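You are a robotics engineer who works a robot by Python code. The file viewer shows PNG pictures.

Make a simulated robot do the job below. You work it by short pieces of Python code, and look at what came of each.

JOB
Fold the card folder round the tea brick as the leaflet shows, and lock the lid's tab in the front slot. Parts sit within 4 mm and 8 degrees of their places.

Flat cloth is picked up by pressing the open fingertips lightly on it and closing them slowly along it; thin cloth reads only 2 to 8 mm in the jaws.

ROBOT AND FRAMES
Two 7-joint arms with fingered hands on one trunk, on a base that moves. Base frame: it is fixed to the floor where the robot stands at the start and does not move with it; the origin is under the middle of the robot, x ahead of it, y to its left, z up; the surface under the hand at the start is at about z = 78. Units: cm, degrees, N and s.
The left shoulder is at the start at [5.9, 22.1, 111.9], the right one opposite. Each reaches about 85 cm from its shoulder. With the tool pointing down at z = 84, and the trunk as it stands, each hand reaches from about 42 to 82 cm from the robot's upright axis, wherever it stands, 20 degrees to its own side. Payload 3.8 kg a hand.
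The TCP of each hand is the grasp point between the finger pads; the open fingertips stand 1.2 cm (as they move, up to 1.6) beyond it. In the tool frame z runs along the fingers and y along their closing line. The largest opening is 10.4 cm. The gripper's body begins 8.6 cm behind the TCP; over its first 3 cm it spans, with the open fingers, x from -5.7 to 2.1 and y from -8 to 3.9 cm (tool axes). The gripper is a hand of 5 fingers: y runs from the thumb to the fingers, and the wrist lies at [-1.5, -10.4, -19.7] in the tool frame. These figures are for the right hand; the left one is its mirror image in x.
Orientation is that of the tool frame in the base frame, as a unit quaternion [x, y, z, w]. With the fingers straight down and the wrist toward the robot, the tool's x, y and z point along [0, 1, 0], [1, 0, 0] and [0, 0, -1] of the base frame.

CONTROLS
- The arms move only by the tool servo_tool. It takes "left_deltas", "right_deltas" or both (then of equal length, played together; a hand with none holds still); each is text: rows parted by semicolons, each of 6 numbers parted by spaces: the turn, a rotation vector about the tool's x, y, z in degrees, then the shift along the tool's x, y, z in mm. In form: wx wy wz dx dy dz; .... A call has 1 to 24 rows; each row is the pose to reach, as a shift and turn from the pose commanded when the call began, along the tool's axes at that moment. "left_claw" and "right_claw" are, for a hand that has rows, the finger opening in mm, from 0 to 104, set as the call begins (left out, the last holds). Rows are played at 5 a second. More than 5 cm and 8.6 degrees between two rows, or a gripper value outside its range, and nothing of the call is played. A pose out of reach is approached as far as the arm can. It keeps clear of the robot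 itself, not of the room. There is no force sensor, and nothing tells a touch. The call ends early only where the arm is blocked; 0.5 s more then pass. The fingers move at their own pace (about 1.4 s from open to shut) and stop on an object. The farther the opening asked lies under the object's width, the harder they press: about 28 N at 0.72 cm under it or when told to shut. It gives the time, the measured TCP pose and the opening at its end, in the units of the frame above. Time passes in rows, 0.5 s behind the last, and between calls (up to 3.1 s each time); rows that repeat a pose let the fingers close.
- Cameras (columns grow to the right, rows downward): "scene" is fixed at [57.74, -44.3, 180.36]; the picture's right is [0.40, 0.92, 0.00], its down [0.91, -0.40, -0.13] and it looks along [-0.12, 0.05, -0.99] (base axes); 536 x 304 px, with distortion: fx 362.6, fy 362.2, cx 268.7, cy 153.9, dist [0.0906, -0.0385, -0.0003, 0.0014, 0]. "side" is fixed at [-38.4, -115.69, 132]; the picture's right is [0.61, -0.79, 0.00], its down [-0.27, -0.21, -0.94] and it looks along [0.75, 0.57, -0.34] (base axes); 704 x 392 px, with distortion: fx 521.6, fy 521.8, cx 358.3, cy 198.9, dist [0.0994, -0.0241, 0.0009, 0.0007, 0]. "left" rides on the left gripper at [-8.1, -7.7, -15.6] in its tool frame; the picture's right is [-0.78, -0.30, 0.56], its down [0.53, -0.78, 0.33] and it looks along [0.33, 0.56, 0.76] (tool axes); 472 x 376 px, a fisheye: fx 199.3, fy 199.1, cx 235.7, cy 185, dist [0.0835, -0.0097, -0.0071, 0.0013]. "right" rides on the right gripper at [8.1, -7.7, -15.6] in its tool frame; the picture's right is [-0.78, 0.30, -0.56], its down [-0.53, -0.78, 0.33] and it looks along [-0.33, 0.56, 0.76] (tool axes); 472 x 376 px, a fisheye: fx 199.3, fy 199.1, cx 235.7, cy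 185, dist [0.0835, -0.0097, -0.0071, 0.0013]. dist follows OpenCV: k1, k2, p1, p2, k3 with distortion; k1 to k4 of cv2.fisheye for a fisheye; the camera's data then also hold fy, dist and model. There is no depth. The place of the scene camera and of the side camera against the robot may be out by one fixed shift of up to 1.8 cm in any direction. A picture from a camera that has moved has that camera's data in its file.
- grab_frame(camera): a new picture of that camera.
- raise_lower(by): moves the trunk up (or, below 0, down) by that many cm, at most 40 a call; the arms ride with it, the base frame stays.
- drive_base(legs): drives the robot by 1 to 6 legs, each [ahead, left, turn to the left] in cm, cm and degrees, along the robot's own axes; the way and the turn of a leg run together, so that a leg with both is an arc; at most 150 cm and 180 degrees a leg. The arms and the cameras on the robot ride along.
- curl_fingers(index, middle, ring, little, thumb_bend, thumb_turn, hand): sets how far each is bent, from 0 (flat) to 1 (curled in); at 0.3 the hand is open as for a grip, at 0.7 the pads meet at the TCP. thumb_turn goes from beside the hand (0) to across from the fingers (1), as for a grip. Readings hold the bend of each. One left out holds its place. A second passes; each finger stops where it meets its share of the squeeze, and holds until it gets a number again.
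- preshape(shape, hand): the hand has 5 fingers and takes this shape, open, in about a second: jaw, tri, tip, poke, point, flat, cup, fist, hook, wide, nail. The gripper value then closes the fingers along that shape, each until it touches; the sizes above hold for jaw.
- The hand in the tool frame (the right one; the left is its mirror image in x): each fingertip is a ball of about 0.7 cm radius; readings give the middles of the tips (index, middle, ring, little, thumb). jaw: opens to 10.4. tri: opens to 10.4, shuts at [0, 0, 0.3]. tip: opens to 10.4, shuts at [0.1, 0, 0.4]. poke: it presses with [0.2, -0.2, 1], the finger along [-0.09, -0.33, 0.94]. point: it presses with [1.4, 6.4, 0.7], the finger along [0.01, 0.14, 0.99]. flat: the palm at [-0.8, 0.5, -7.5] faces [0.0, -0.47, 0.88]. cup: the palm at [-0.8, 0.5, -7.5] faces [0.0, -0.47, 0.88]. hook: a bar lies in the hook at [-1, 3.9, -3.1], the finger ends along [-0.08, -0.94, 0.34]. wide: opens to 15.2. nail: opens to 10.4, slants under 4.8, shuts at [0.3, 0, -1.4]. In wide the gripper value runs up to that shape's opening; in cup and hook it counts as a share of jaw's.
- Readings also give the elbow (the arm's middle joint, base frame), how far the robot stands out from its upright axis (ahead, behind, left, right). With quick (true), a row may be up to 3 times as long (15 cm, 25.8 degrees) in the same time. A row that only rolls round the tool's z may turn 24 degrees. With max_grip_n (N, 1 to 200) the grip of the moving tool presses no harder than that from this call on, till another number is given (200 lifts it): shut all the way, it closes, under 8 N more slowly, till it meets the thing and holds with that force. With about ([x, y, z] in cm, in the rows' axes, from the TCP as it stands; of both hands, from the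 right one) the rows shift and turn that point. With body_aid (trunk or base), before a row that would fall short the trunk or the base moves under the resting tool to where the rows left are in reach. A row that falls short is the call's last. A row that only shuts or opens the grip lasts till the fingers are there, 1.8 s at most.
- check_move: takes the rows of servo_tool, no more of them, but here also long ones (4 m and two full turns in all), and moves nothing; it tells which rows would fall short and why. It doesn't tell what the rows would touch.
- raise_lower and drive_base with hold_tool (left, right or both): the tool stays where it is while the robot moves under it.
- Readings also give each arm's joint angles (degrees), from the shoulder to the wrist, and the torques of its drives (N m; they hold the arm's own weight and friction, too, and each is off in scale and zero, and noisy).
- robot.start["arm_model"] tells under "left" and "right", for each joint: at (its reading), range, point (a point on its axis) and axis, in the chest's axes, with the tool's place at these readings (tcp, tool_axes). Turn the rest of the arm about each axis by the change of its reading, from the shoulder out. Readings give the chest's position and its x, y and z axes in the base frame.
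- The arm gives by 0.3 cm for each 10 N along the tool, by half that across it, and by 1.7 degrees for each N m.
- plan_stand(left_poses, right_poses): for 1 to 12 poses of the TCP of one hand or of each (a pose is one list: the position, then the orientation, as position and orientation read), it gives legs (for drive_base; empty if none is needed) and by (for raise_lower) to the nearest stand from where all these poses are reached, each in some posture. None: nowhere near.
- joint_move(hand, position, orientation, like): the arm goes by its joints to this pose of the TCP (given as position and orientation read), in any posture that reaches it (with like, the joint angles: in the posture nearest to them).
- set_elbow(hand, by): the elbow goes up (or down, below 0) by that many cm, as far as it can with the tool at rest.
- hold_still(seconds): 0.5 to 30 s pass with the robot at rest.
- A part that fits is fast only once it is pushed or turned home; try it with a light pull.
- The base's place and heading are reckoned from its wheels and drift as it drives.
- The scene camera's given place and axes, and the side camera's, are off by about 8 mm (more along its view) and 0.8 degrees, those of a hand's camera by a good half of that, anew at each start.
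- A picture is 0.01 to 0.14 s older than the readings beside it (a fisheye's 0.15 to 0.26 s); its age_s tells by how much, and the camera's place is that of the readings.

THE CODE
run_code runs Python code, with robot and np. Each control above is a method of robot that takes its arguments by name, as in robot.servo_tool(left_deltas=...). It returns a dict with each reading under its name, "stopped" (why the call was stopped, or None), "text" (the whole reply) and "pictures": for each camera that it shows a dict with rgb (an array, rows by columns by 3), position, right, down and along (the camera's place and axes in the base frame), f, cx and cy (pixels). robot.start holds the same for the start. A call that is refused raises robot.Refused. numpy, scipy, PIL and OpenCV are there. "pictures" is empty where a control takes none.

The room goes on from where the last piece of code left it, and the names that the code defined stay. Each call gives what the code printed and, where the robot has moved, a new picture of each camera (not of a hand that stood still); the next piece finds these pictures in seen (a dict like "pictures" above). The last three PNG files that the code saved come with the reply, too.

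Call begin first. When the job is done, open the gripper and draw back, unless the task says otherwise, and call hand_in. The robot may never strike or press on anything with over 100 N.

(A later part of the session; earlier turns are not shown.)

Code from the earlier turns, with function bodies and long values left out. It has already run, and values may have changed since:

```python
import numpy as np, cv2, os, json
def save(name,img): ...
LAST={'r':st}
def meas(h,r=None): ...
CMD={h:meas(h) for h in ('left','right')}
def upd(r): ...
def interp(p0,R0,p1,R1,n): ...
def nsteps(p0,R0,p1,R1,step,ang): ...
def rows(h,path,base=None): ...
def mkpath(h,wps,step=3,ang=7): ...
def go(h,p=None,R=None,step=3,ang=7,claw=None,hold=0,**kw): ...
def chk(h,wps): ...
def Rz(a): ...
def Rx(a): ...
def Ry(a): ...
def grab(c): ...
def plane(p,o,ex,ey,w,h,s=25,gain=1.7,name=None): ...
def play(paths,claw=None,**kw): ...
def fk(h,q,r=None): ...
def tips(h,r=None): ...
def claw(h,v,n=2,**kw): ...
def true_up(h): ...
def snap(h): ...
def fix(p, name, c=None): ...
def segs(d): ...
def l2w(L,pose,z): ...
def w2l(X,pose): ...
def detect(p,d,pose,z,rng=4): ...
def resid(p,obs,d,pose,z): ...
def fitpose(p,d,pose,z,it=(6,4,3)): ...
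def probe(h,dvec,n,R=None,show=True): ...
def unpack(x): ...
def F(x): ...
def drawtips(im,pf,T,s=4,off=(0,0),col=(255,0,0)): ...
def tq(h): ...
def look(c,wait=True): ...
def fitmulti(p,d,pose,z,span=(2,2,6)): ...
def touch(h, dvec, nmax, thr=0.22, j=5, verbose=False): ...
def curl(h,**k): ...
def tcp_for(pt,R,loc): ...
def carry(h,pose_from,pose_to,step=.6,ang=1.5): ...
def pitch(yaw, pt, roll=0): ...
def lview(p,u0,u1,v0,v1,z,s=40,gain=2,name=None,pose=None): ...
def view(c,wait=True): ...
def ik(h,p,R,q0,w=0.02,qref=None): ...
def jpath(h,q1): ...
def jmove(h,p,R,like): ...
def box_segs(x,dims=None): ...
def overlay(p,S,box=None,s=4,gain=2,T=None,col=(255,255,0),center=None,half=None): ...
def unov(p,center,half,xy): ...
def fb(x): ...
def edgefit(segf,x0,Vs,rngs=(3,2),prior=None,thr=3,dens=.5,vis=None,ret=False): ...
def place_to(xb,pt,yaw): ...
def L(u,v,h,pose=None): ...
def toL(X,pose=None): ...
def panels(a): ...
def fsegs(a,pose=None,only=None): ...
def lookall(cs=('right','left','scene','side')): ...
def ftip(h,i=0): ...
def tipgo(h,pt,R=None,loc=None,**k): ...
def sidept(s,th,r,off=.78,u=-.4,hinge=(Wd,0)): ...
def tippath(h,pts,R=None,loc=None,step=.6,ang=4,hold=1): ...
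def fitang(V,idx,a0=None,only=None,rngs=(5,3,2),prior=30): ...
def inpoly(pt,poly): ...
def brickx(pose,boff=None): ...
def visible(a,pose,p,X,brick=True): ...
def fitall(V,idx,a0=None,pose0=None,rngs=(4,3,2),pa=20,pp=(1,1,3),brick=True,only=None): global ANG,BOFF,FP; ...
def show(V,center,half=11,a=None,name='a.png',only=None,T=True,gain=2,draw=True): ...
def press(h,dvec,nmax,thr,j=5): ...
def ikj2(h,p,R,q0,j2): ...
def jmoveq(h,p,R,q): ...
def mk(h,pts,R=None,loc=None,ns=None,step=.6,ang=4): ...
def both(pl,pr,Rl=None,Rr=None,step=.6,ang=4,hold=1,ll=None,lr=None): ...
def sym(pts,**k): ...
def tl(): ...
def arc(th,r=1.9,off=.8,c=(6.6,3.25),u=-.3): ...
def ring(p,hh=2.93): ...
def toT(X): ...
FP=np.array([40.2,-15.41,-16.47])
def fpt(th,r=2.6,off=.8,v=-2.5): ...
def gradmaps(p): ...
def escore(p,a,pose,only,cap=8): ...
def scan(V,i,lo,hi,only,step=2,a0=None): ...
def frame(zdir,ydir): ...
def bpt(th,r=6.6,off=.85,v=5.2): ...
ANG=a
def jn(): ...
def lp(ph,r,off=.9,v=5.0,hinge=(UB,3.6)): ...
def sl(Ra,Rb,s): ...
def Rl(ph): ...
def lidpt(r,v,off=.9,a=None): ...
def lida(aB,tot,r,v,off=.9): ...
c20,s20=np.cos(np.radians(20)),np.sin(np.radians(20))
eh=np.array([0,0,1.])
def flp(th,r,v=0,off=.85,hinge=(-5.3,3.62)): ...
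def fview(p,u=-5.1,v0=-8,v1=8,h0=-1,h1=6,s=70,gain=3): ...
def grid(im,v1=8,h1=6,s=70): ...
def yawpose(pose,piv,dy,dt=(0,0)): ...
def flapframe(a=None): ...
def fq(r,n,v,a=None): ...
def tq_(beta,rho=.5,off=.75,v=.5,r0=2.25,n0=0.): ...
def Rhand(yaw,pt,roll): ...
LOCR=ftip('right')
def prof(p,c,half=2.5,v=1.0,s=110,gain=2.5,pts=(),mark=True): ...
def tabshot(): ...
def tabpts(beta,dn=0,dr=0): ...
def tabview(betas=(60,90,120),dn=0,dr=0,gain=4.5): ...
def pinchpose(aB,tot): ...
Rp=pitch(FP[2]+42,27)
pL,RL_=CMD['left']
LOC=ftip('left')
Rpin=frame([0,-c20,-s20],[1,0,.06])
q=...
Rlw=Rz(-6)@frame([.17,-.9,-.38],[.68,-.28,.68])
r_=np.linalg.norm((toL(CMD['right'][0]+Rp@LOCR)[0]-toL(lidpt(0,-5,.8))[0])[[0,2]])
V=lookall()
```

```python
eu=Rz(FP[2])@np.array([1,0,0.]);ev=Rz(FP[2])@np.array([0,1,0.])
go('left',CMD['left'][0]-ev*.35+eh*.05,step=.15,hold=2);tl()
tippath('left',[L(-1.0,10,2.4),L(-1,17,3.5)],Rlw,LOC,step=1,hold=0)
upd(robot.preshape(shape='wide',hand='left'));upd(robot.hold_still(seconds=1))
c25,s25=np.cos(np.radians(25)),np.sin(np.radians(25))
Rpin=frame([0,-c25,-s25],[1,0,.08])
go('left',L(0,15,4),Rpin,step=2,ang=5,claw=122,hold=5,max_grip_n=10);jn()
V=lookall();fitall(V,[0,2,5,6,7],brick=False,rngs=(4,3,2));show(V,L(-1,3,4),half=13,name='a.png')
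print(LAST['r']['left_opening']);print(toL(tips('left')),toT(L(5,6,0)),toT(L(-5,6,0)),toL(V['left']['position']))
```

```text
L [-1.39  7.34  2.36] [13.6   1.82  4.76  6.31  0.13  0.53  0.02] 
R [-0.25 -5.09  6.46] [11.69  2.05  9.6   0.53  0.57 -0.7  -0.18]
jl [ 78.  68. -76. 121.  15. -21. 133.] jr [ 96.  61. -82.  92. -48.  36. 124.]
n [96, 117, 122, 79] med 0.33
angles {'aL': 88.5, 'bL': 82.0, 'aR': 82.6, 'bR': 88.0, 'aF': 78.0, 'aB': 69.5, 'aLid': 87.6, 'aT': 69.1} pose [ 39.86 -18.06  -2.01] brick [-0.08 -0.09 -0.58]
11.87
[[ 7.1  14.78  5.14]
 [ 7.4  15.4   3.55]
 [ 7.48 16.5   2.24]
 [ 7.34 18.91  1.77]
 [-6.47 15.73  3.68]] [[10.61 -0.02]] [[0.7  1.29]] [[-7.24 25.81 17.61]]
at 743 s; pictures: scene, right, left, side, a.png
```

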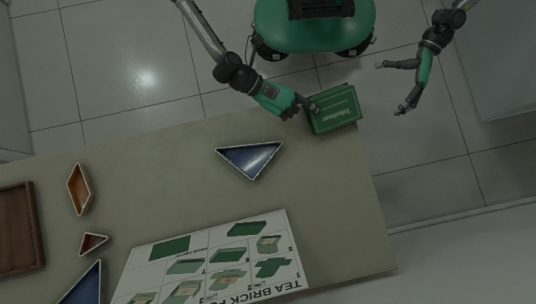

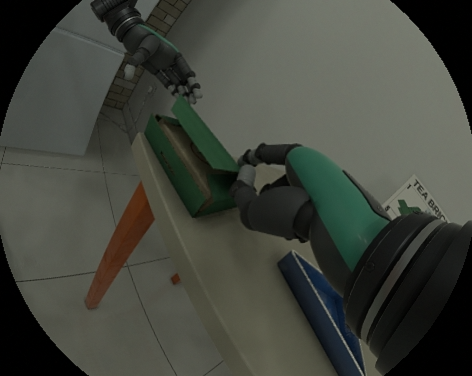

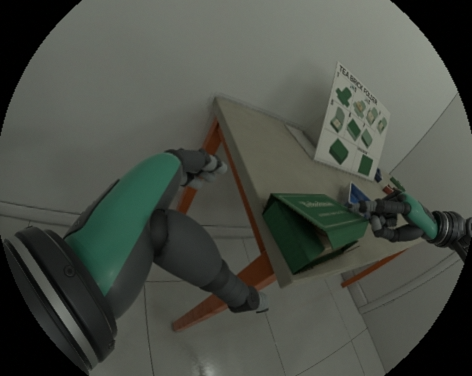

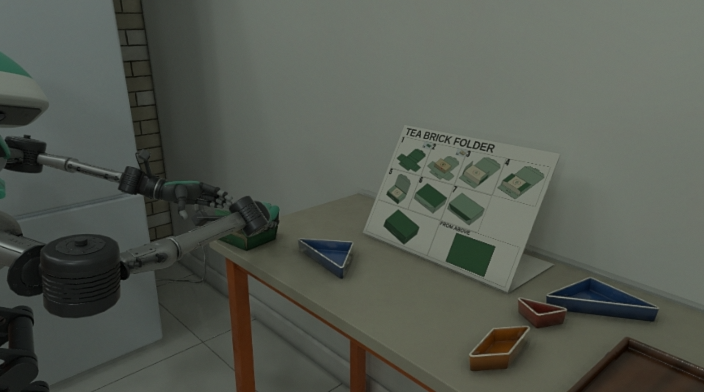

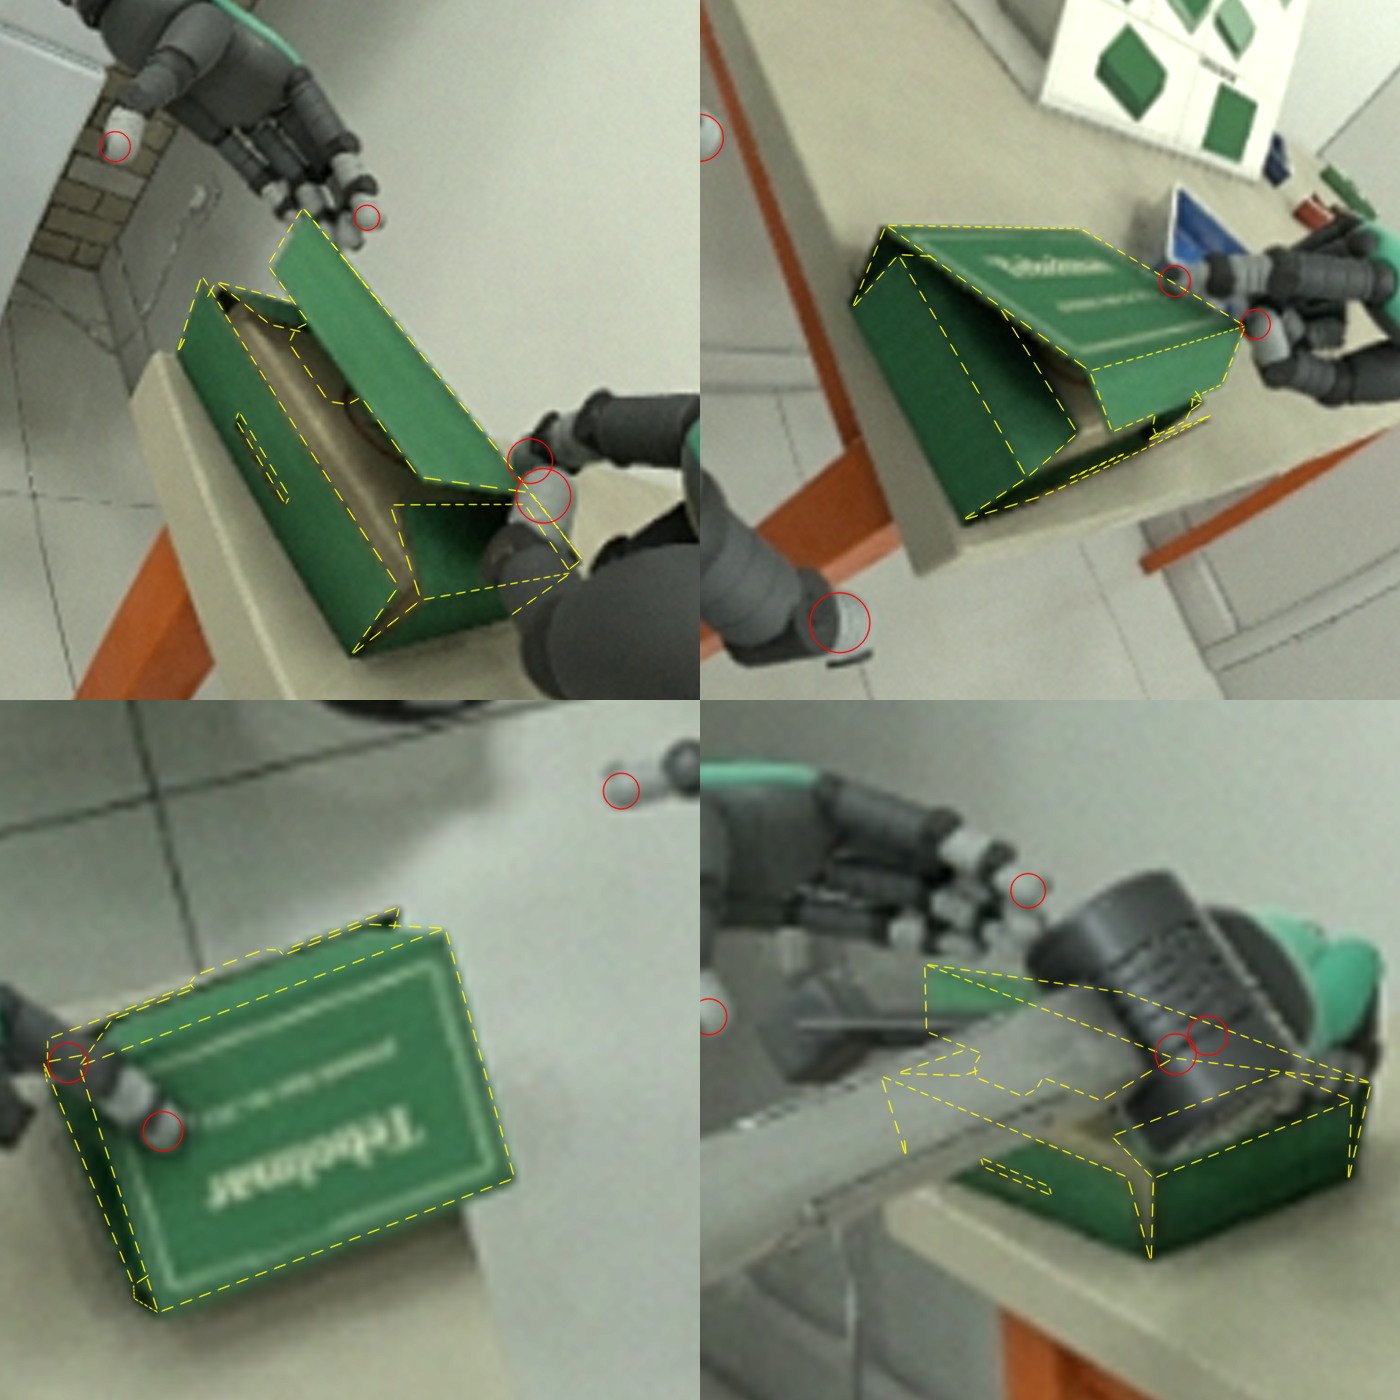

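```python
eu=Rz(FP[2])@np.array([1,0,0.]);ev=Rz(FP[2])@np.array([0,1,0.])
c35,s35=np.cos(np.radians(35)),np.sin(np.radians(35))
Rpin=frame([0,-c35,-s35],[1,0,.07])
TT=np.array([[-.67,5.4,.41],[1.1,5.45,.45],[2.85,5.6,.1],[4.4,5.3,-1.7],[.05,-5.3,.25]])
pc=L(-.35,6.05,1.8)
X=pc+TT@Rpin.T;print(toL(X),toT(X)[:,1])
X=pc+eu*.4+np.array([ftip('left',i) for i in range(5)])@Rpin.T;print(toL(X),toT(X)[:,1])
wp=[(L(0.05,11,3.2),Rpin),(pc+eu*.4,Rpin)];print(chk('left',wp))
go('left',*wp[0],step=1.5,ang=4);go('left',*wp[1],step=.7,hold=2);jn();print(toL(tips('left')),LAST['r']['left_opening'])
V=lookall();show(V,L(-1,3,3),half=11,name='a.png')
```

```text
[[ 5.    5.15  2.37]
 [ 5.15  6.13  0.9 ]
 [ 5.4   7.42 -0.33]
 [ 5.19  9.79 -0.57]
 [-5.64  6.05  1.37]] [ 0.82 -0.17 -1.47 -3.8   1.32]
[[ 6.77  5.69  2.7 ]
 [ 7.03  6.58  1.24]
 [ 7.06  7.88  0.13]
 [ 6.86 10.33  0.08]
 [-6.84  6.54  1.57]] [ 0.06 -0.85 -2.15 -4.55  0.99]
every row is in reach
left fingertips at the last pose, as now bent (base frame): [[46.8, -12.8, 80.9], [47.0, -12.0, 79.5], [47.1, -10.7, 78.3], [47.0, -8.1, 78.2], [33.2, -11.5, 79.8]]
jl [ 85.  49. -81. 114.  20. -40. 125.] jr [ 96.  61. -82.  92. -48.  36. 124.]
[[ 6.62  5.62  2.52]
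 [ 6.88  6.51  1.06]
 [ 6.92  7.82 -0.05]
 [ 6.72 10.27 -0.1 ]
 [-6.99  6.48  1.37]] 11.87
at 747 s; pictures: scene, right, left, side, a.png
```

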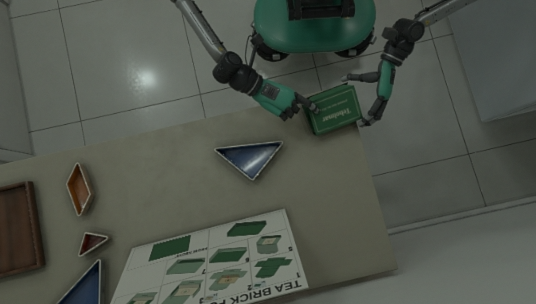

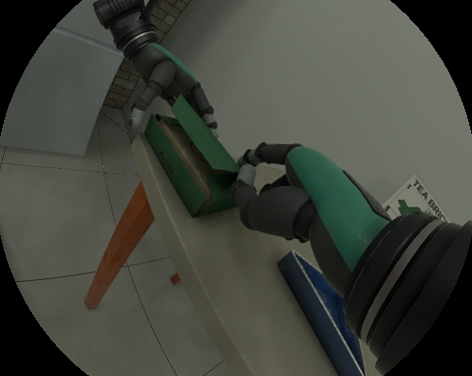

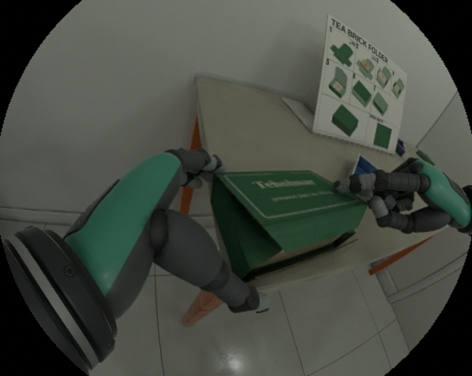

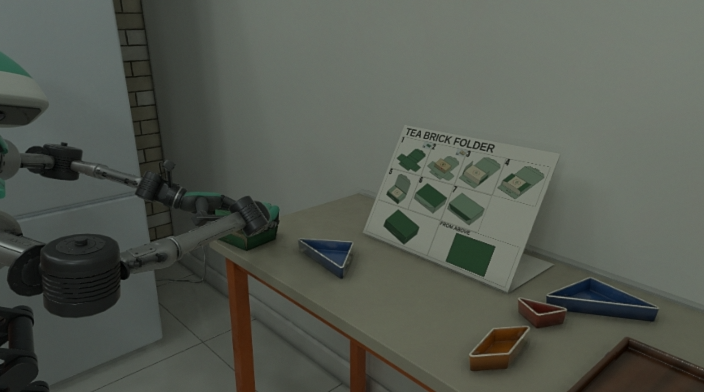

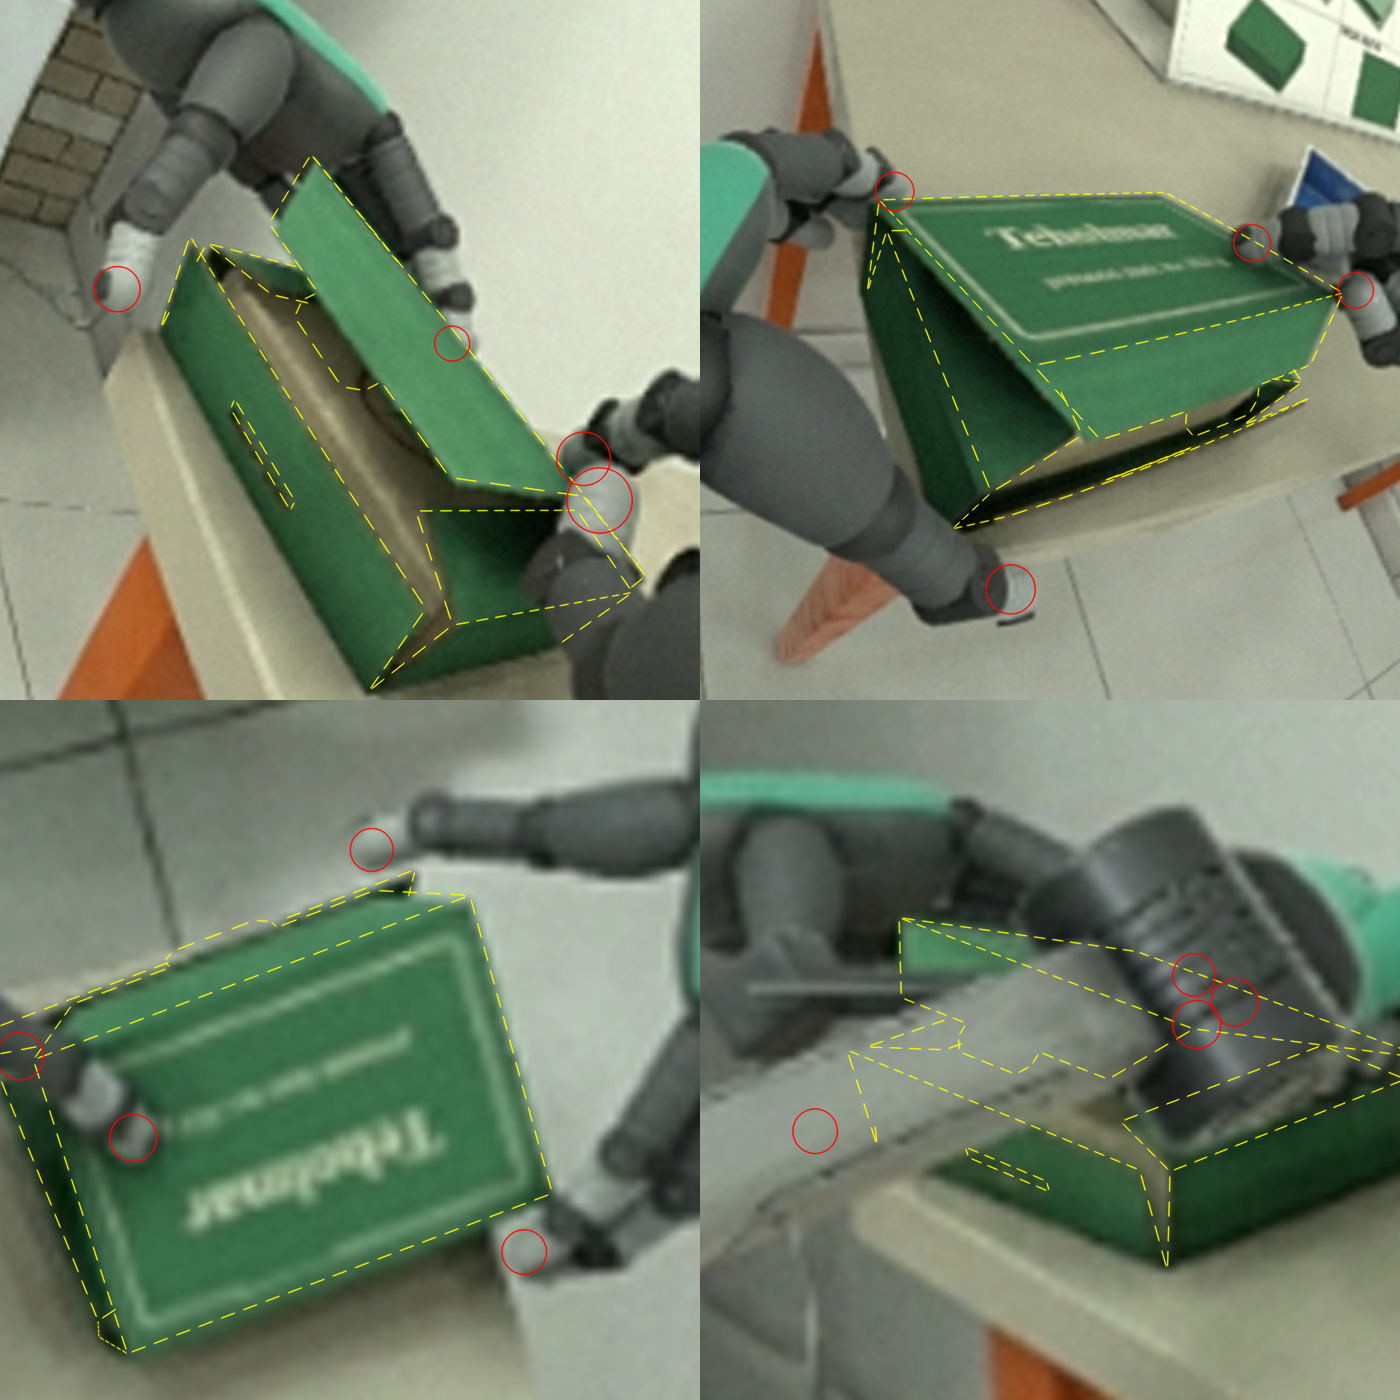

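```python
go('left',L(0.15,5.85,1.9),Rpin,step=.3,hold=0,claw=108);claw('left',108,4);print(LAST['r']['left_opening'],toL(tips('left'))[[0,1,4]].round(2).tolist())
pr0=CMD['right'][0].copy()
n=6
play({'left':[(L(0.15-.2*(i+1)/n,5.85,1.9),Rpin) for i in range(n)]+[(L(-.05,5.85,1.9),Rpin)]*3,'right':[(pr0+(-eu*1.0+eh*.2)*min(1,(i+1)/4),Rp) for i in range(n+3)]},claw={'left':90},max_grip_n=9)
print(LAST['r']['left_opening'],toL(tips('left'))[[0,1,4]].round(2).tolist());tl()
V=lookall();FP[0]+=.25;ANG[:]=[88,86,83,90,87,90,68,70];fitall(V,[0,2,4,5,6,7],brick=False,rngs=(4,3,2),pa=4);show(V,L(-1,1,3),half=11,name='a.png')
```

```text
9.71 [[5.75, 4.87, 2.84], [5.9, 5.95, 1.25], [-5.2, 5.7, 1.72]]
9.44 [[5.45, 4.87, 2.71], [5.26, 5.91, 1.09], [-5.08, 5.51, 1.55]]
L [5.45 4.87 2.71] [13.52 -0.22  5.16  2.49 -0.28  0.66 -0.09] 
R [-1.33 -4.63  6.46] [10.98  1.82  9.77  0.44  0.62 -0.82 -0.18]
n [68, 110, 122, 65] med 0.58
angles {'aL': 88.6, 'bL': 86.0, 'aR': 86.3, 'bR': 90.0, 'aF': 88.5, 'aB': 97.5, 'aLid': 60.7, 'aT': 68.7} pose [ 40.68 -18.1   -1.44] brick [-0.08 -0.09 -0.58]
at 751 s; pictures: scene, right, left, side, a.png
```

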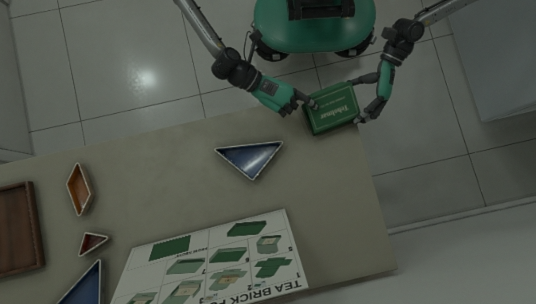

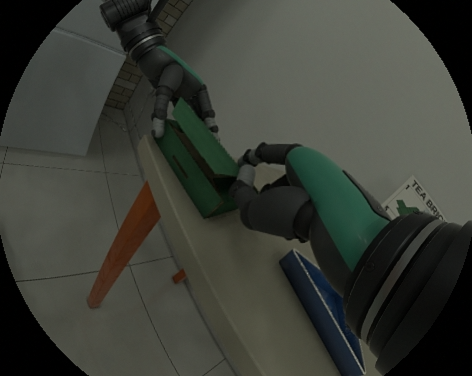

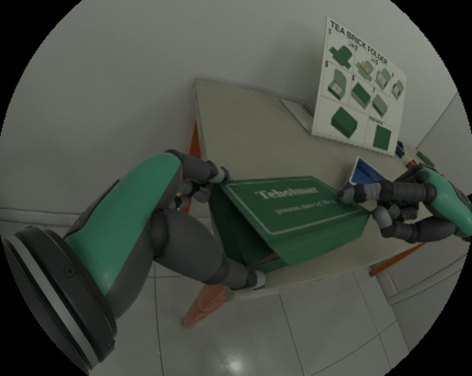

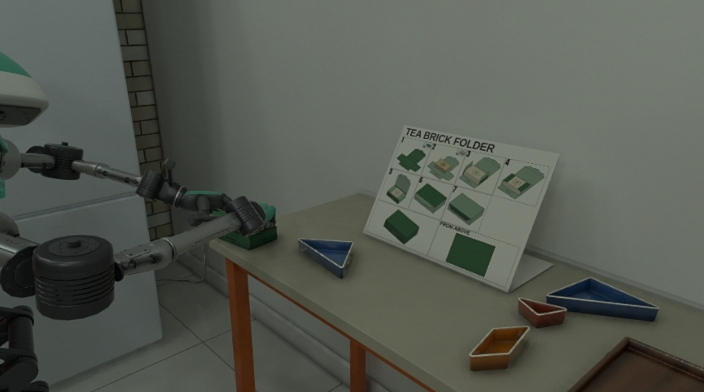

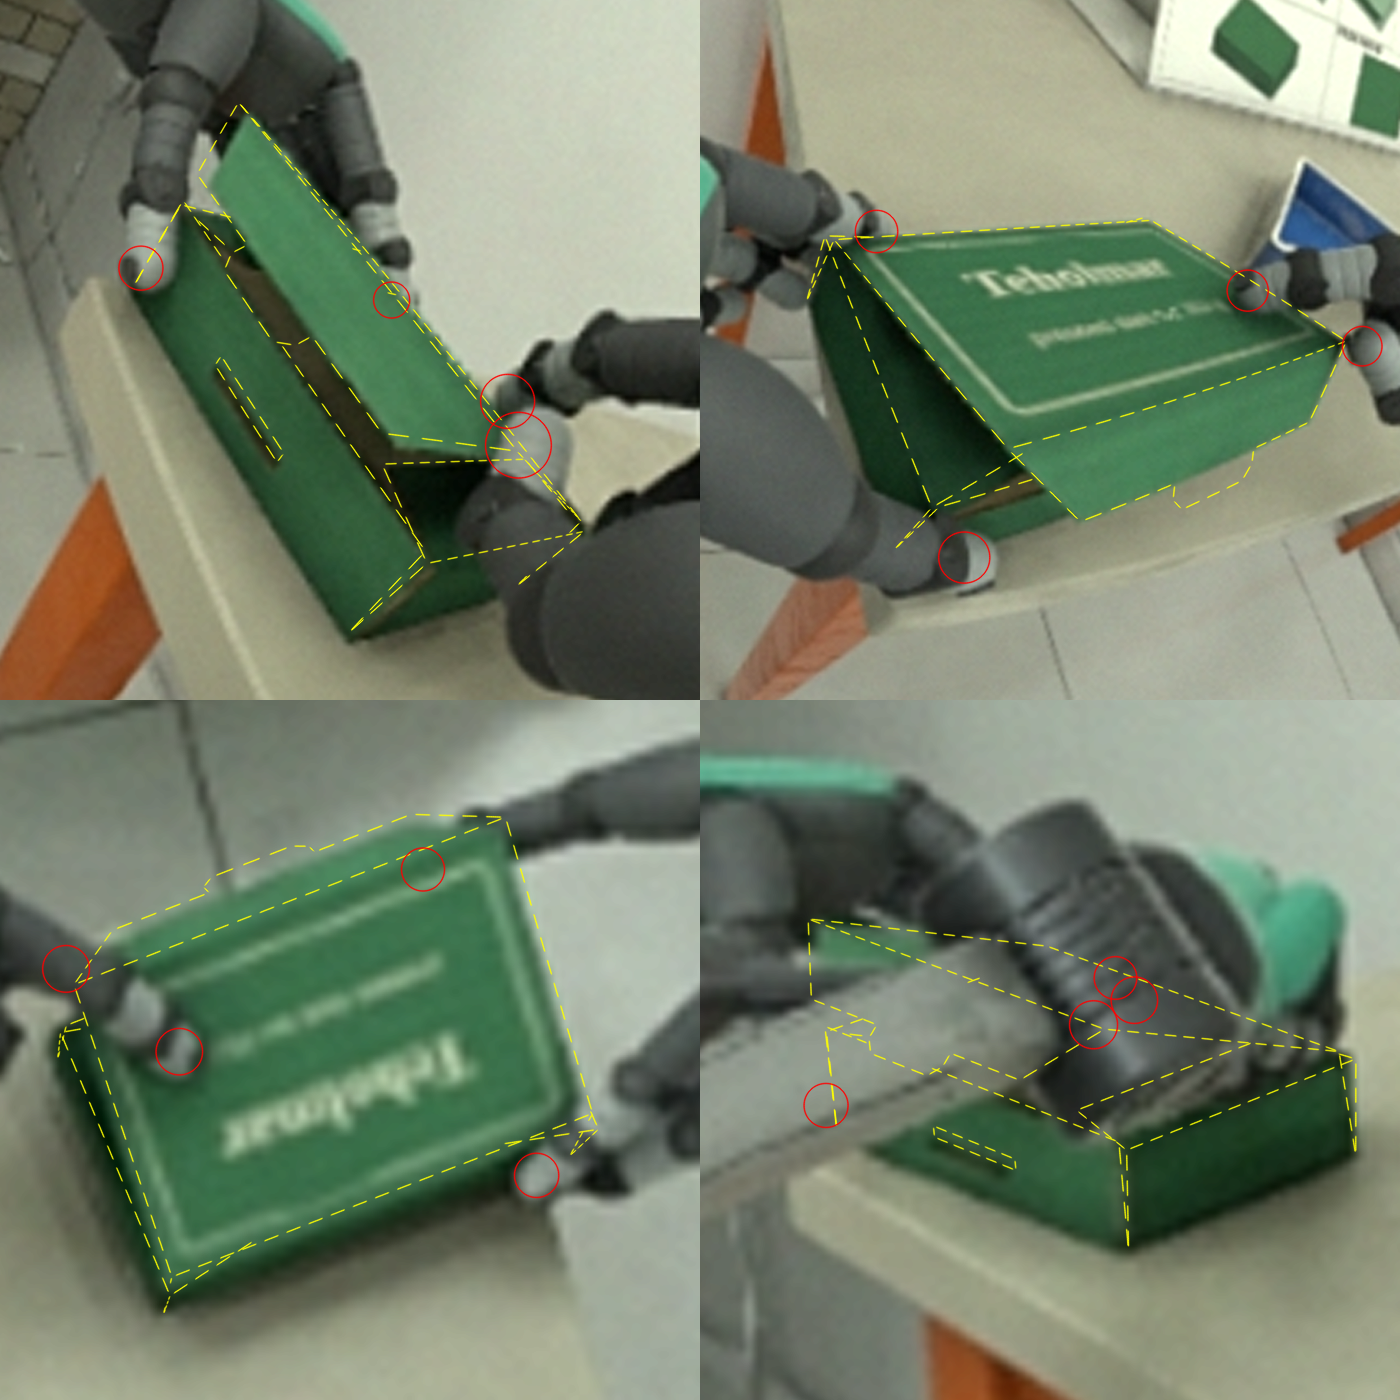

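```python
FP[:]=[40.45,-18.13,-1.6];ANG[:]=[88,88,85,90,89,92,66,69]
eu=Rz(FP[2])@np.array([1,0,0.]);ev=Rz(FP[2])@np.array([0,1,0.])
cr=toL(CMD['right'][0]+Rp@LOCR)[0];print(cr,toL(lidpt(6.5,-4.7,.8)))
r_=np.linalg.norm((cr-toL(lidpt(0,-4.7,.8))[0])[[0,2]]);print(r_)
for t in (164,170,176):
    tippath('right',[lida(92,t,r_,cr[1],.8)],Rp,LOCR,step=.35,hold=1);tl()
V=lookall();ANG[6]=83;fitall(V,[0,2,6,7],brick=False,rngs=(4,3,2),pa=6,pp=(.3,.3,1));show(V,L(-2,1,3),half=10,name='a.png')
save('b.png',grid(fview(V['right'],gain=4)))
```

```text
[-2.11 -4.5   6.62] [[-1.78 -4.7   6.78]]
6.751967365756055
L [4.93 4.74 2.81] [13.85 -0.43  4.94  3.04 -0.12  0.78 -0.04] 
R [-2.17 -4.81  6.2 ] [10.55  2.11  9.88  0.28  0.64 -0.73 -0.24]
L [4.89 4.88 2.66] [13.74 -0.39  4.95  2.83 -0.14  0.61 -0.11] 
R [-2.35 -4.67  5.43] [10.53  3.31 10.15  0.69  0.65 -0.88 -0.22]
L [4.89 4.88 2.66] [13.72 -0.29  4.99  2.55 -0.19  0.69 -0.09] 
R [-2.43 -4.84  4.82] [10.78  2.22  9.47  0.46  0.56 -0.7  -0.2 ]
n [72, 100, 117, 45] med 0.49
angles {'aL': 88.1, 'bL': 88.0, 'aR': 79.9, 'bR': 90.0, 'aF': 89.0, 'aB': 92.0, 'aLid': 81.2, 'aT': 68.3} pose [ 40.44 -18.12  -1.29] brick [-0.08 -0.09 -0.58]
at 755 s; pictures: scene, right, side, a.png, b.png
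```

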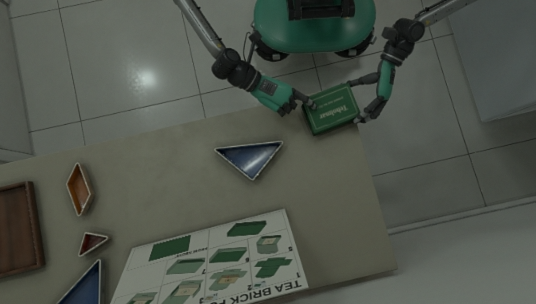

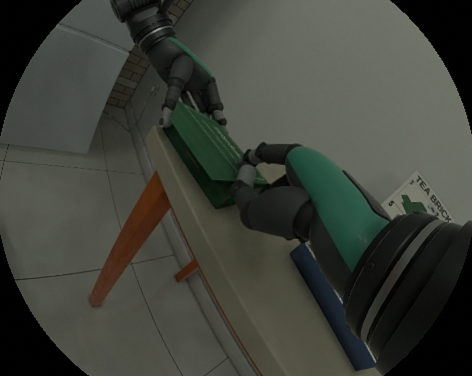

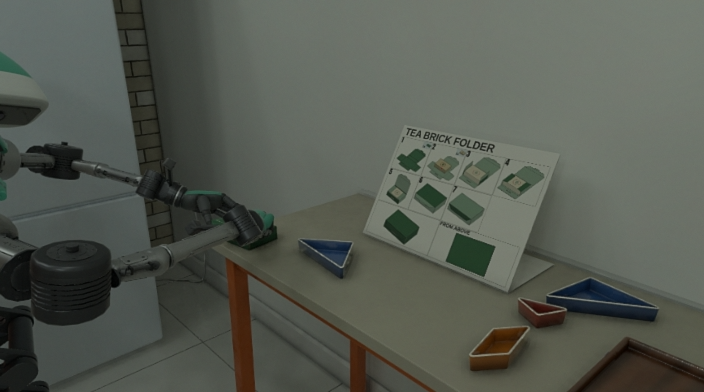

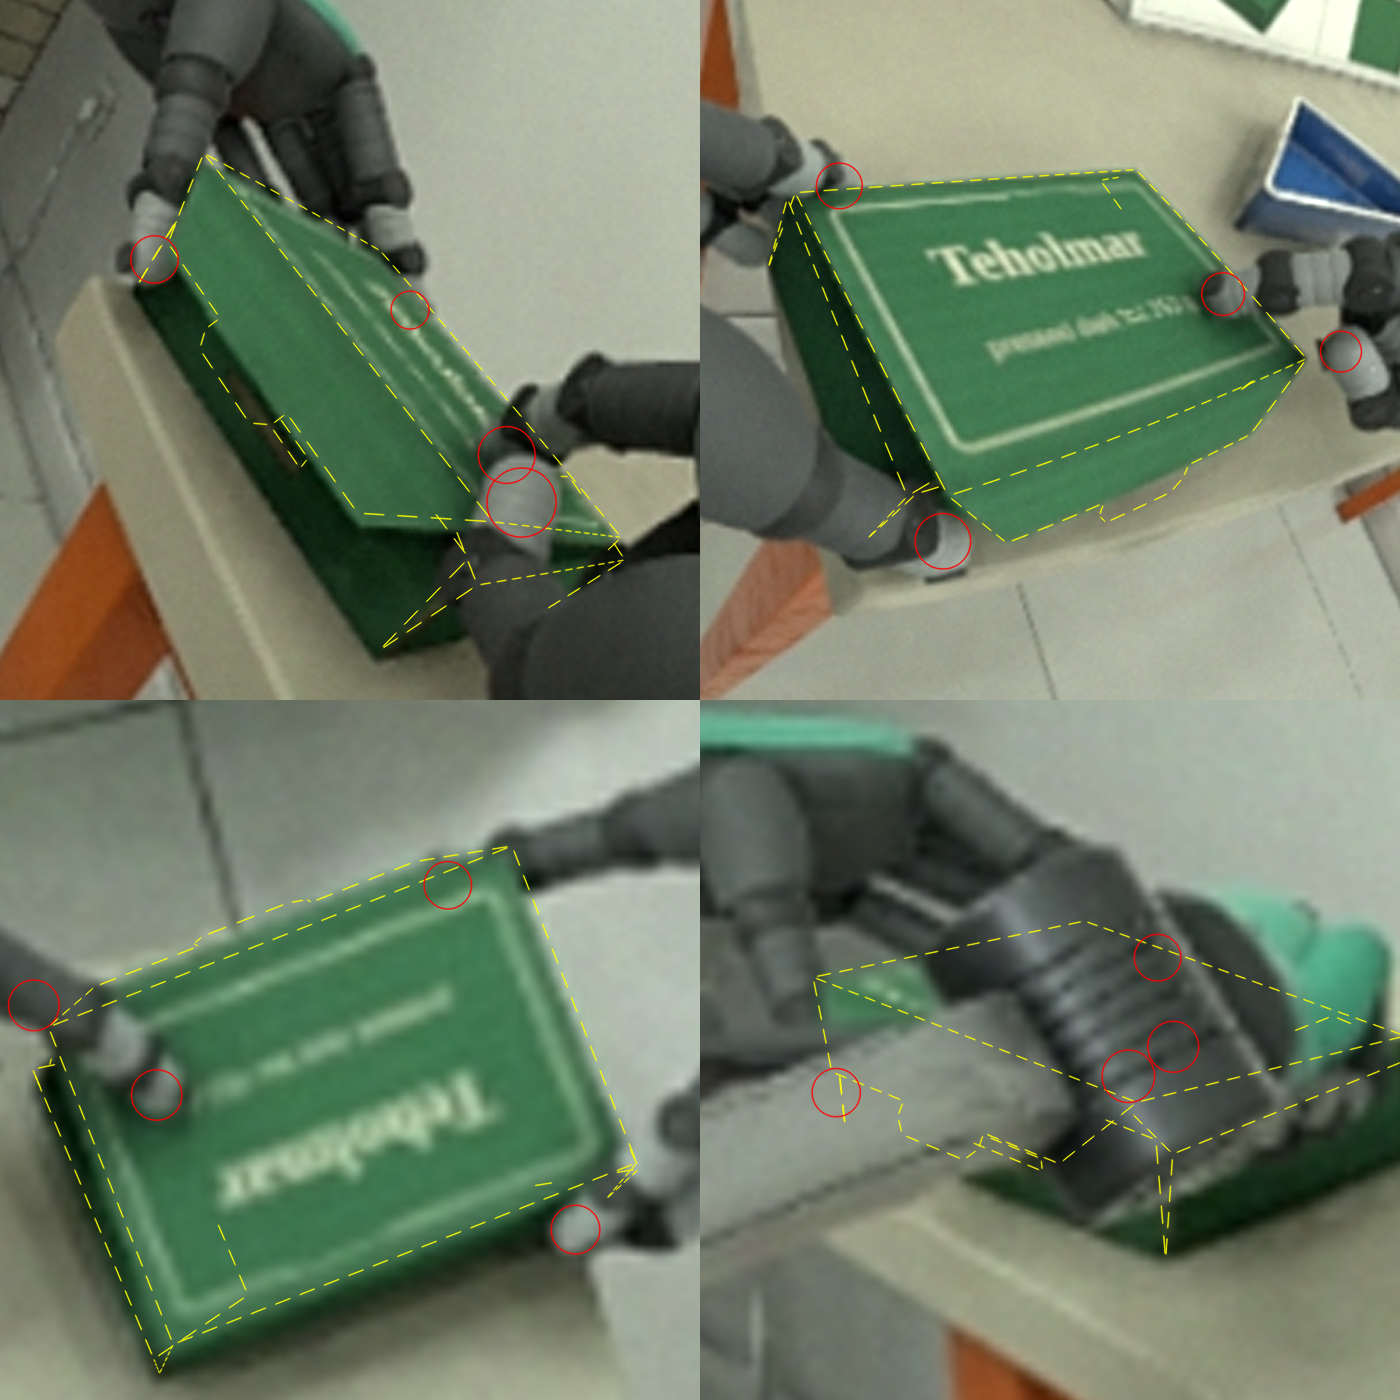

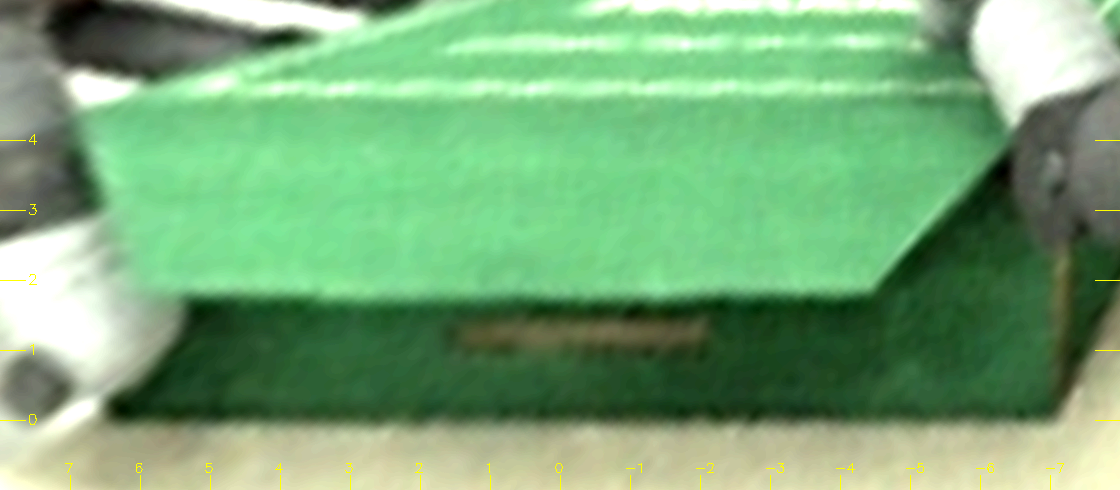

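```python
b=tq('right')
for k in range(4):
    go('right',CMD['right'][0]-eh*.2,hold=1);print(toL(tips('right')[0]),toL(CMD['right'][0]+Rp@LOCR),(tq('right')-b).round(2))
V=lookall();ANG[6]=88;fitall(V,[6,7],brick=False,rngs=(3,2),pa=6,pp=(.3,.3,1));show(V,L(-2,1,3),half=10,name='a.png')
save('b.png',grid(fview(V['right'],gain=4)));print(toL(V['right']['position']))
```

```text
[[-2.57 -4.73  4.62]] [[-2.75 -4.49  4.68]] [-0.38 -0.33  0.14 -0.18  0.06 -0.1  -0.08]
[[-2.55 -4.74  4.37]] [[-2.75 -4.49  4.48]] [-0.03  0.11  0.13  0.08  0.07 -0.12 -0.05]
[[-2.59 -4.77  4.24]] [[-2.75 -4.49  4.28]] [-0.05 -0.05  0.13  0.13  0.06 -0.12 -0.07]
[[-2.52 -4.72  4.1 ]] [[-2.75 -4.49  4.08]] [-0.54  0.43 -0.33 -0.11 -0.07  0.05 -0.06]
n [79, 91, 135, 44] med 0.46
angles {'aL': 88.1, 'bL': 88.0, 'aR': 79.9, 'bR': 90.0, 'aF': 89.0, 'aB': 92.0, 'aLid': 86.3, 'aT': 71.3} pose [ 40.45 -18.11  -1.4 ] brick [-0.08 -0.09 -0.58]
[[-21.86 -13.11  11.49]]
at 758 s; pictures: scene, right, side, a.png, b.png
```

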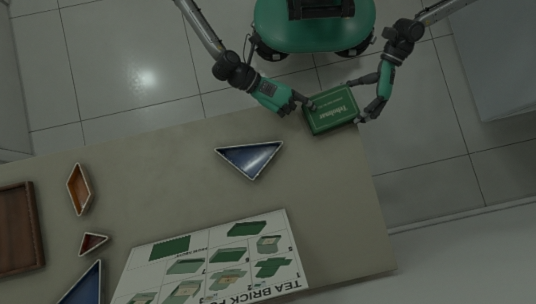

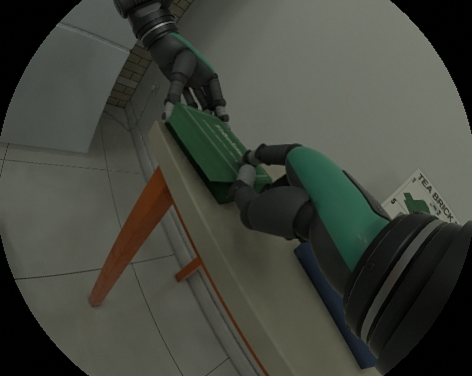

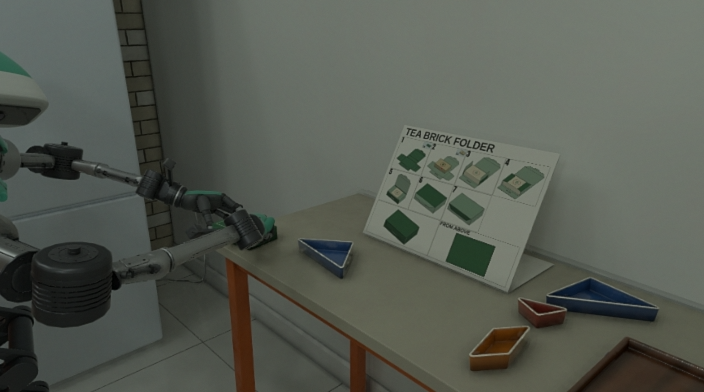

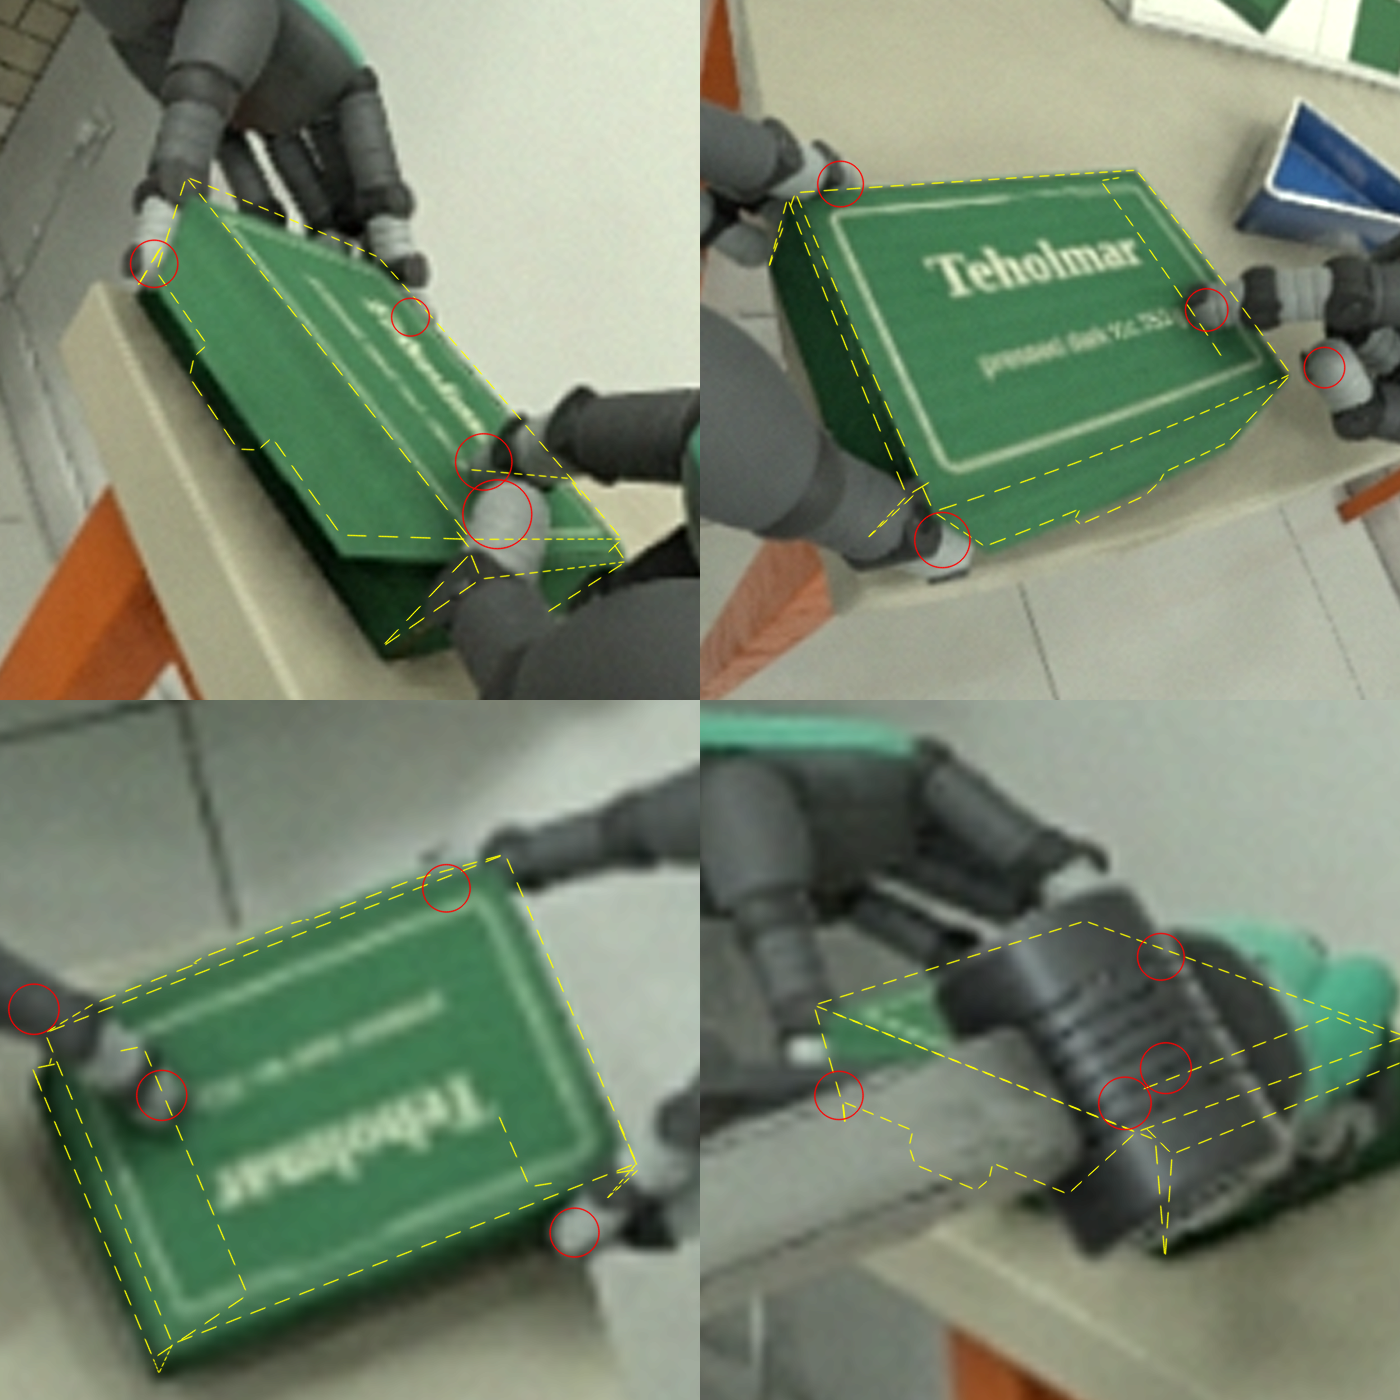

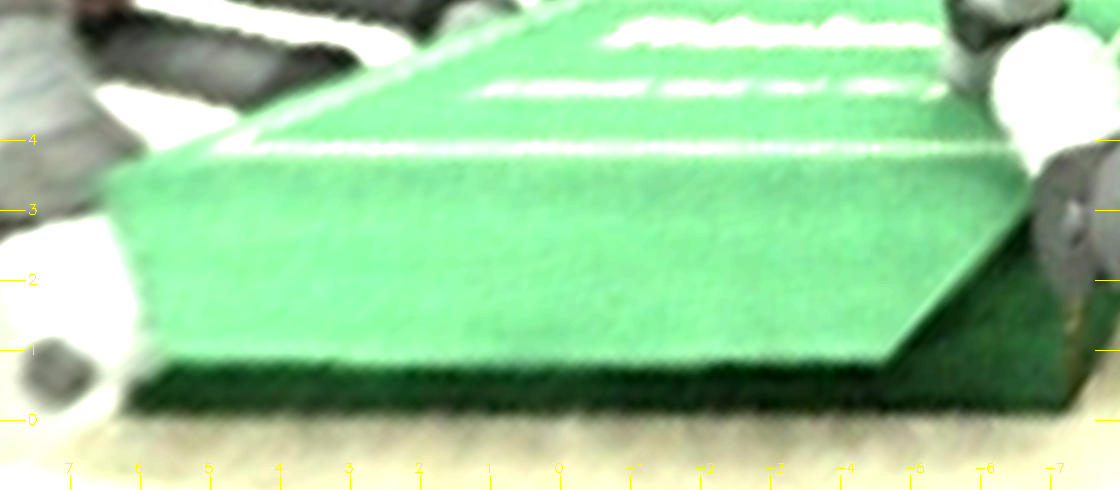

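```python
def flapedge(p=None):
    p=look('right') if p is None else p
    im=fview(p,u=-6.0,v0=-4,v1=-2.5,h0=-1,h1=3,s=100,gain=1).astype(float)[...,1].mean(1);g=np.gradient(cv2.GaussianBlur(im[:,None],(1,0),0,sigmaY=4)[:,0] if False else im)
    from scipy.ndimage import gaussian_filter1d
    g=gaussian_filter1d(im,5,order=1);i=np.argmin(g[50:260])+50;j=np.argmax(g[i:])+i
    return round(3-i/100,2),round(3-j/100,2)
print(flapedge(V['right']))
for k in range(2):
    go('right',CMD['right'][0]-eh*.15,hold=1);print(toL(tips('right')[0]),toL(CMD['right'][0]+Rp@LOCR),(tq('right')-b).round(2),flapedge())
```

```text
(np.float64(1.41), np.float64(0.68))
[[-2.39 -4.68  3.87]] [[-2.75 -4.51  3.93]] [-1.31  0.75 -1.18  0.56 -0.18  0.42 -0.13] (np.float64(1.16), np.float64(0.55))
[[-2.64 -4.74  3.86]] [[-2.75 -4.51  3.78]] [-1.73  0.08 -1.74 -0.04 -0.35  0.46 -0.15] (np.float64(1.26), np.float64(0.63))
at 761 s; pictures: scene, right, side
```

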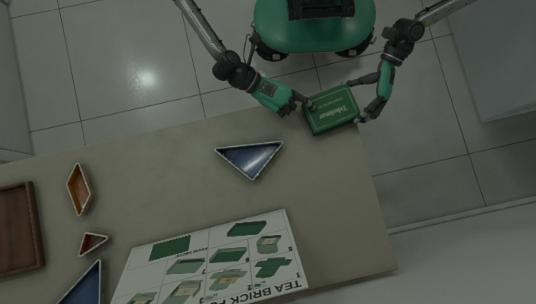

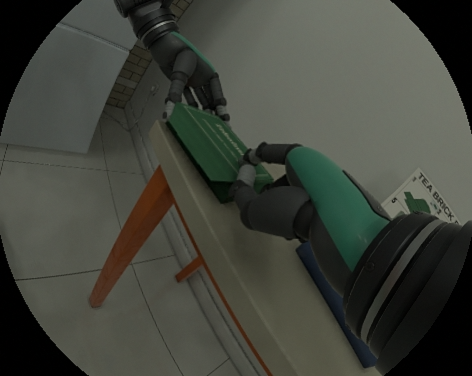

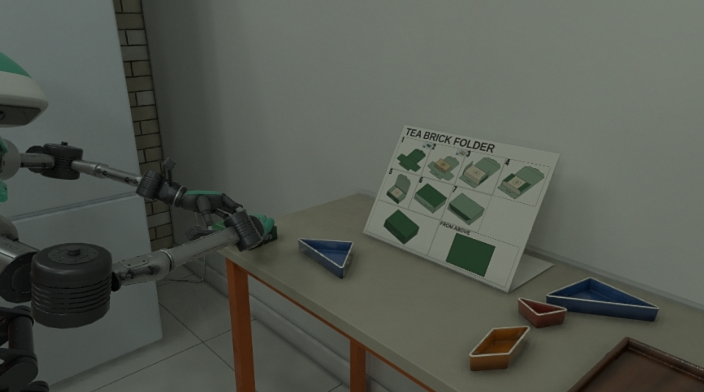

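```python
go('right',CMD['right'][0]-eh*.12,hold=1);print(toL(tips('right')[0]),(tq('right')-b).round(2))
go('left',CMD['left'][0]+ev*.3,Rpin,claw=120,hold=3)
go('left',L(-.3,14,4.5),Rpin,step=1.5)
upd(robot.preshape(shape='poke',hand='left'))
ph=np.radians(47);Rv=frame([0,-1,0],[np.cos(ph),0,np.sin(ph)])
pv=L(-5.6,23.5,2.3)-Rv@np.array([-8.1,-7.7,-15.6]);print(toL(pv))
wp=[(pv+ev*5,Rv),(pv,Rv)];print(chk('left',wp))
play({'left':mkpath('left',wp,1.5,6)+[wp[-1]]*2});jn();tl()
V=lookall();print(toL(V['left']['position']),flapedge(V['right']))
save('a.png',np.hstack([prof(V['left'],(-5.2,2),half=2.5,v=v_,s=140,gain=3,mark=False) for v_ in (1.75,)]+[overlay(V['left'],[],center=L(-3,3,2),half=7,gain=2.5)]))
```

```text
[[-2.51 -4.68  3.8 ]] [-2.64  0.5  -2.88  0.31 -0.56  0.8  -0.18]
[[5.58 7.9  2.41]]
every row is in reach
left fingertips at the last pose, as now bent (base frame): [[46.5, -11.1, 81.2], [46.7, -6.4, 79.8], [47.7, -5.3, 78.4], [48.5, -5.1, 77.3], [45.5, -6.7, 81.4]]
jl [ 40.  11. -16.  74. -33.  39. 106.] jr [ 91.  64. -81.  95. -46.  34. 119.]
L [5.21 7.37 2.7 ] [14.84 -0.05  1.31  7.52  0.47  0.85  0.02] 
R [-2.53 -4.7   3.83] [ 7.67  3.82  6.41  0.26 -0.25  0.2  -0.38]
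[[-5.46 23.02  2.92]] (np.float64(1.06), np.float64(0.46))
at 770 s; pictures: scene, left, side, a.png
```

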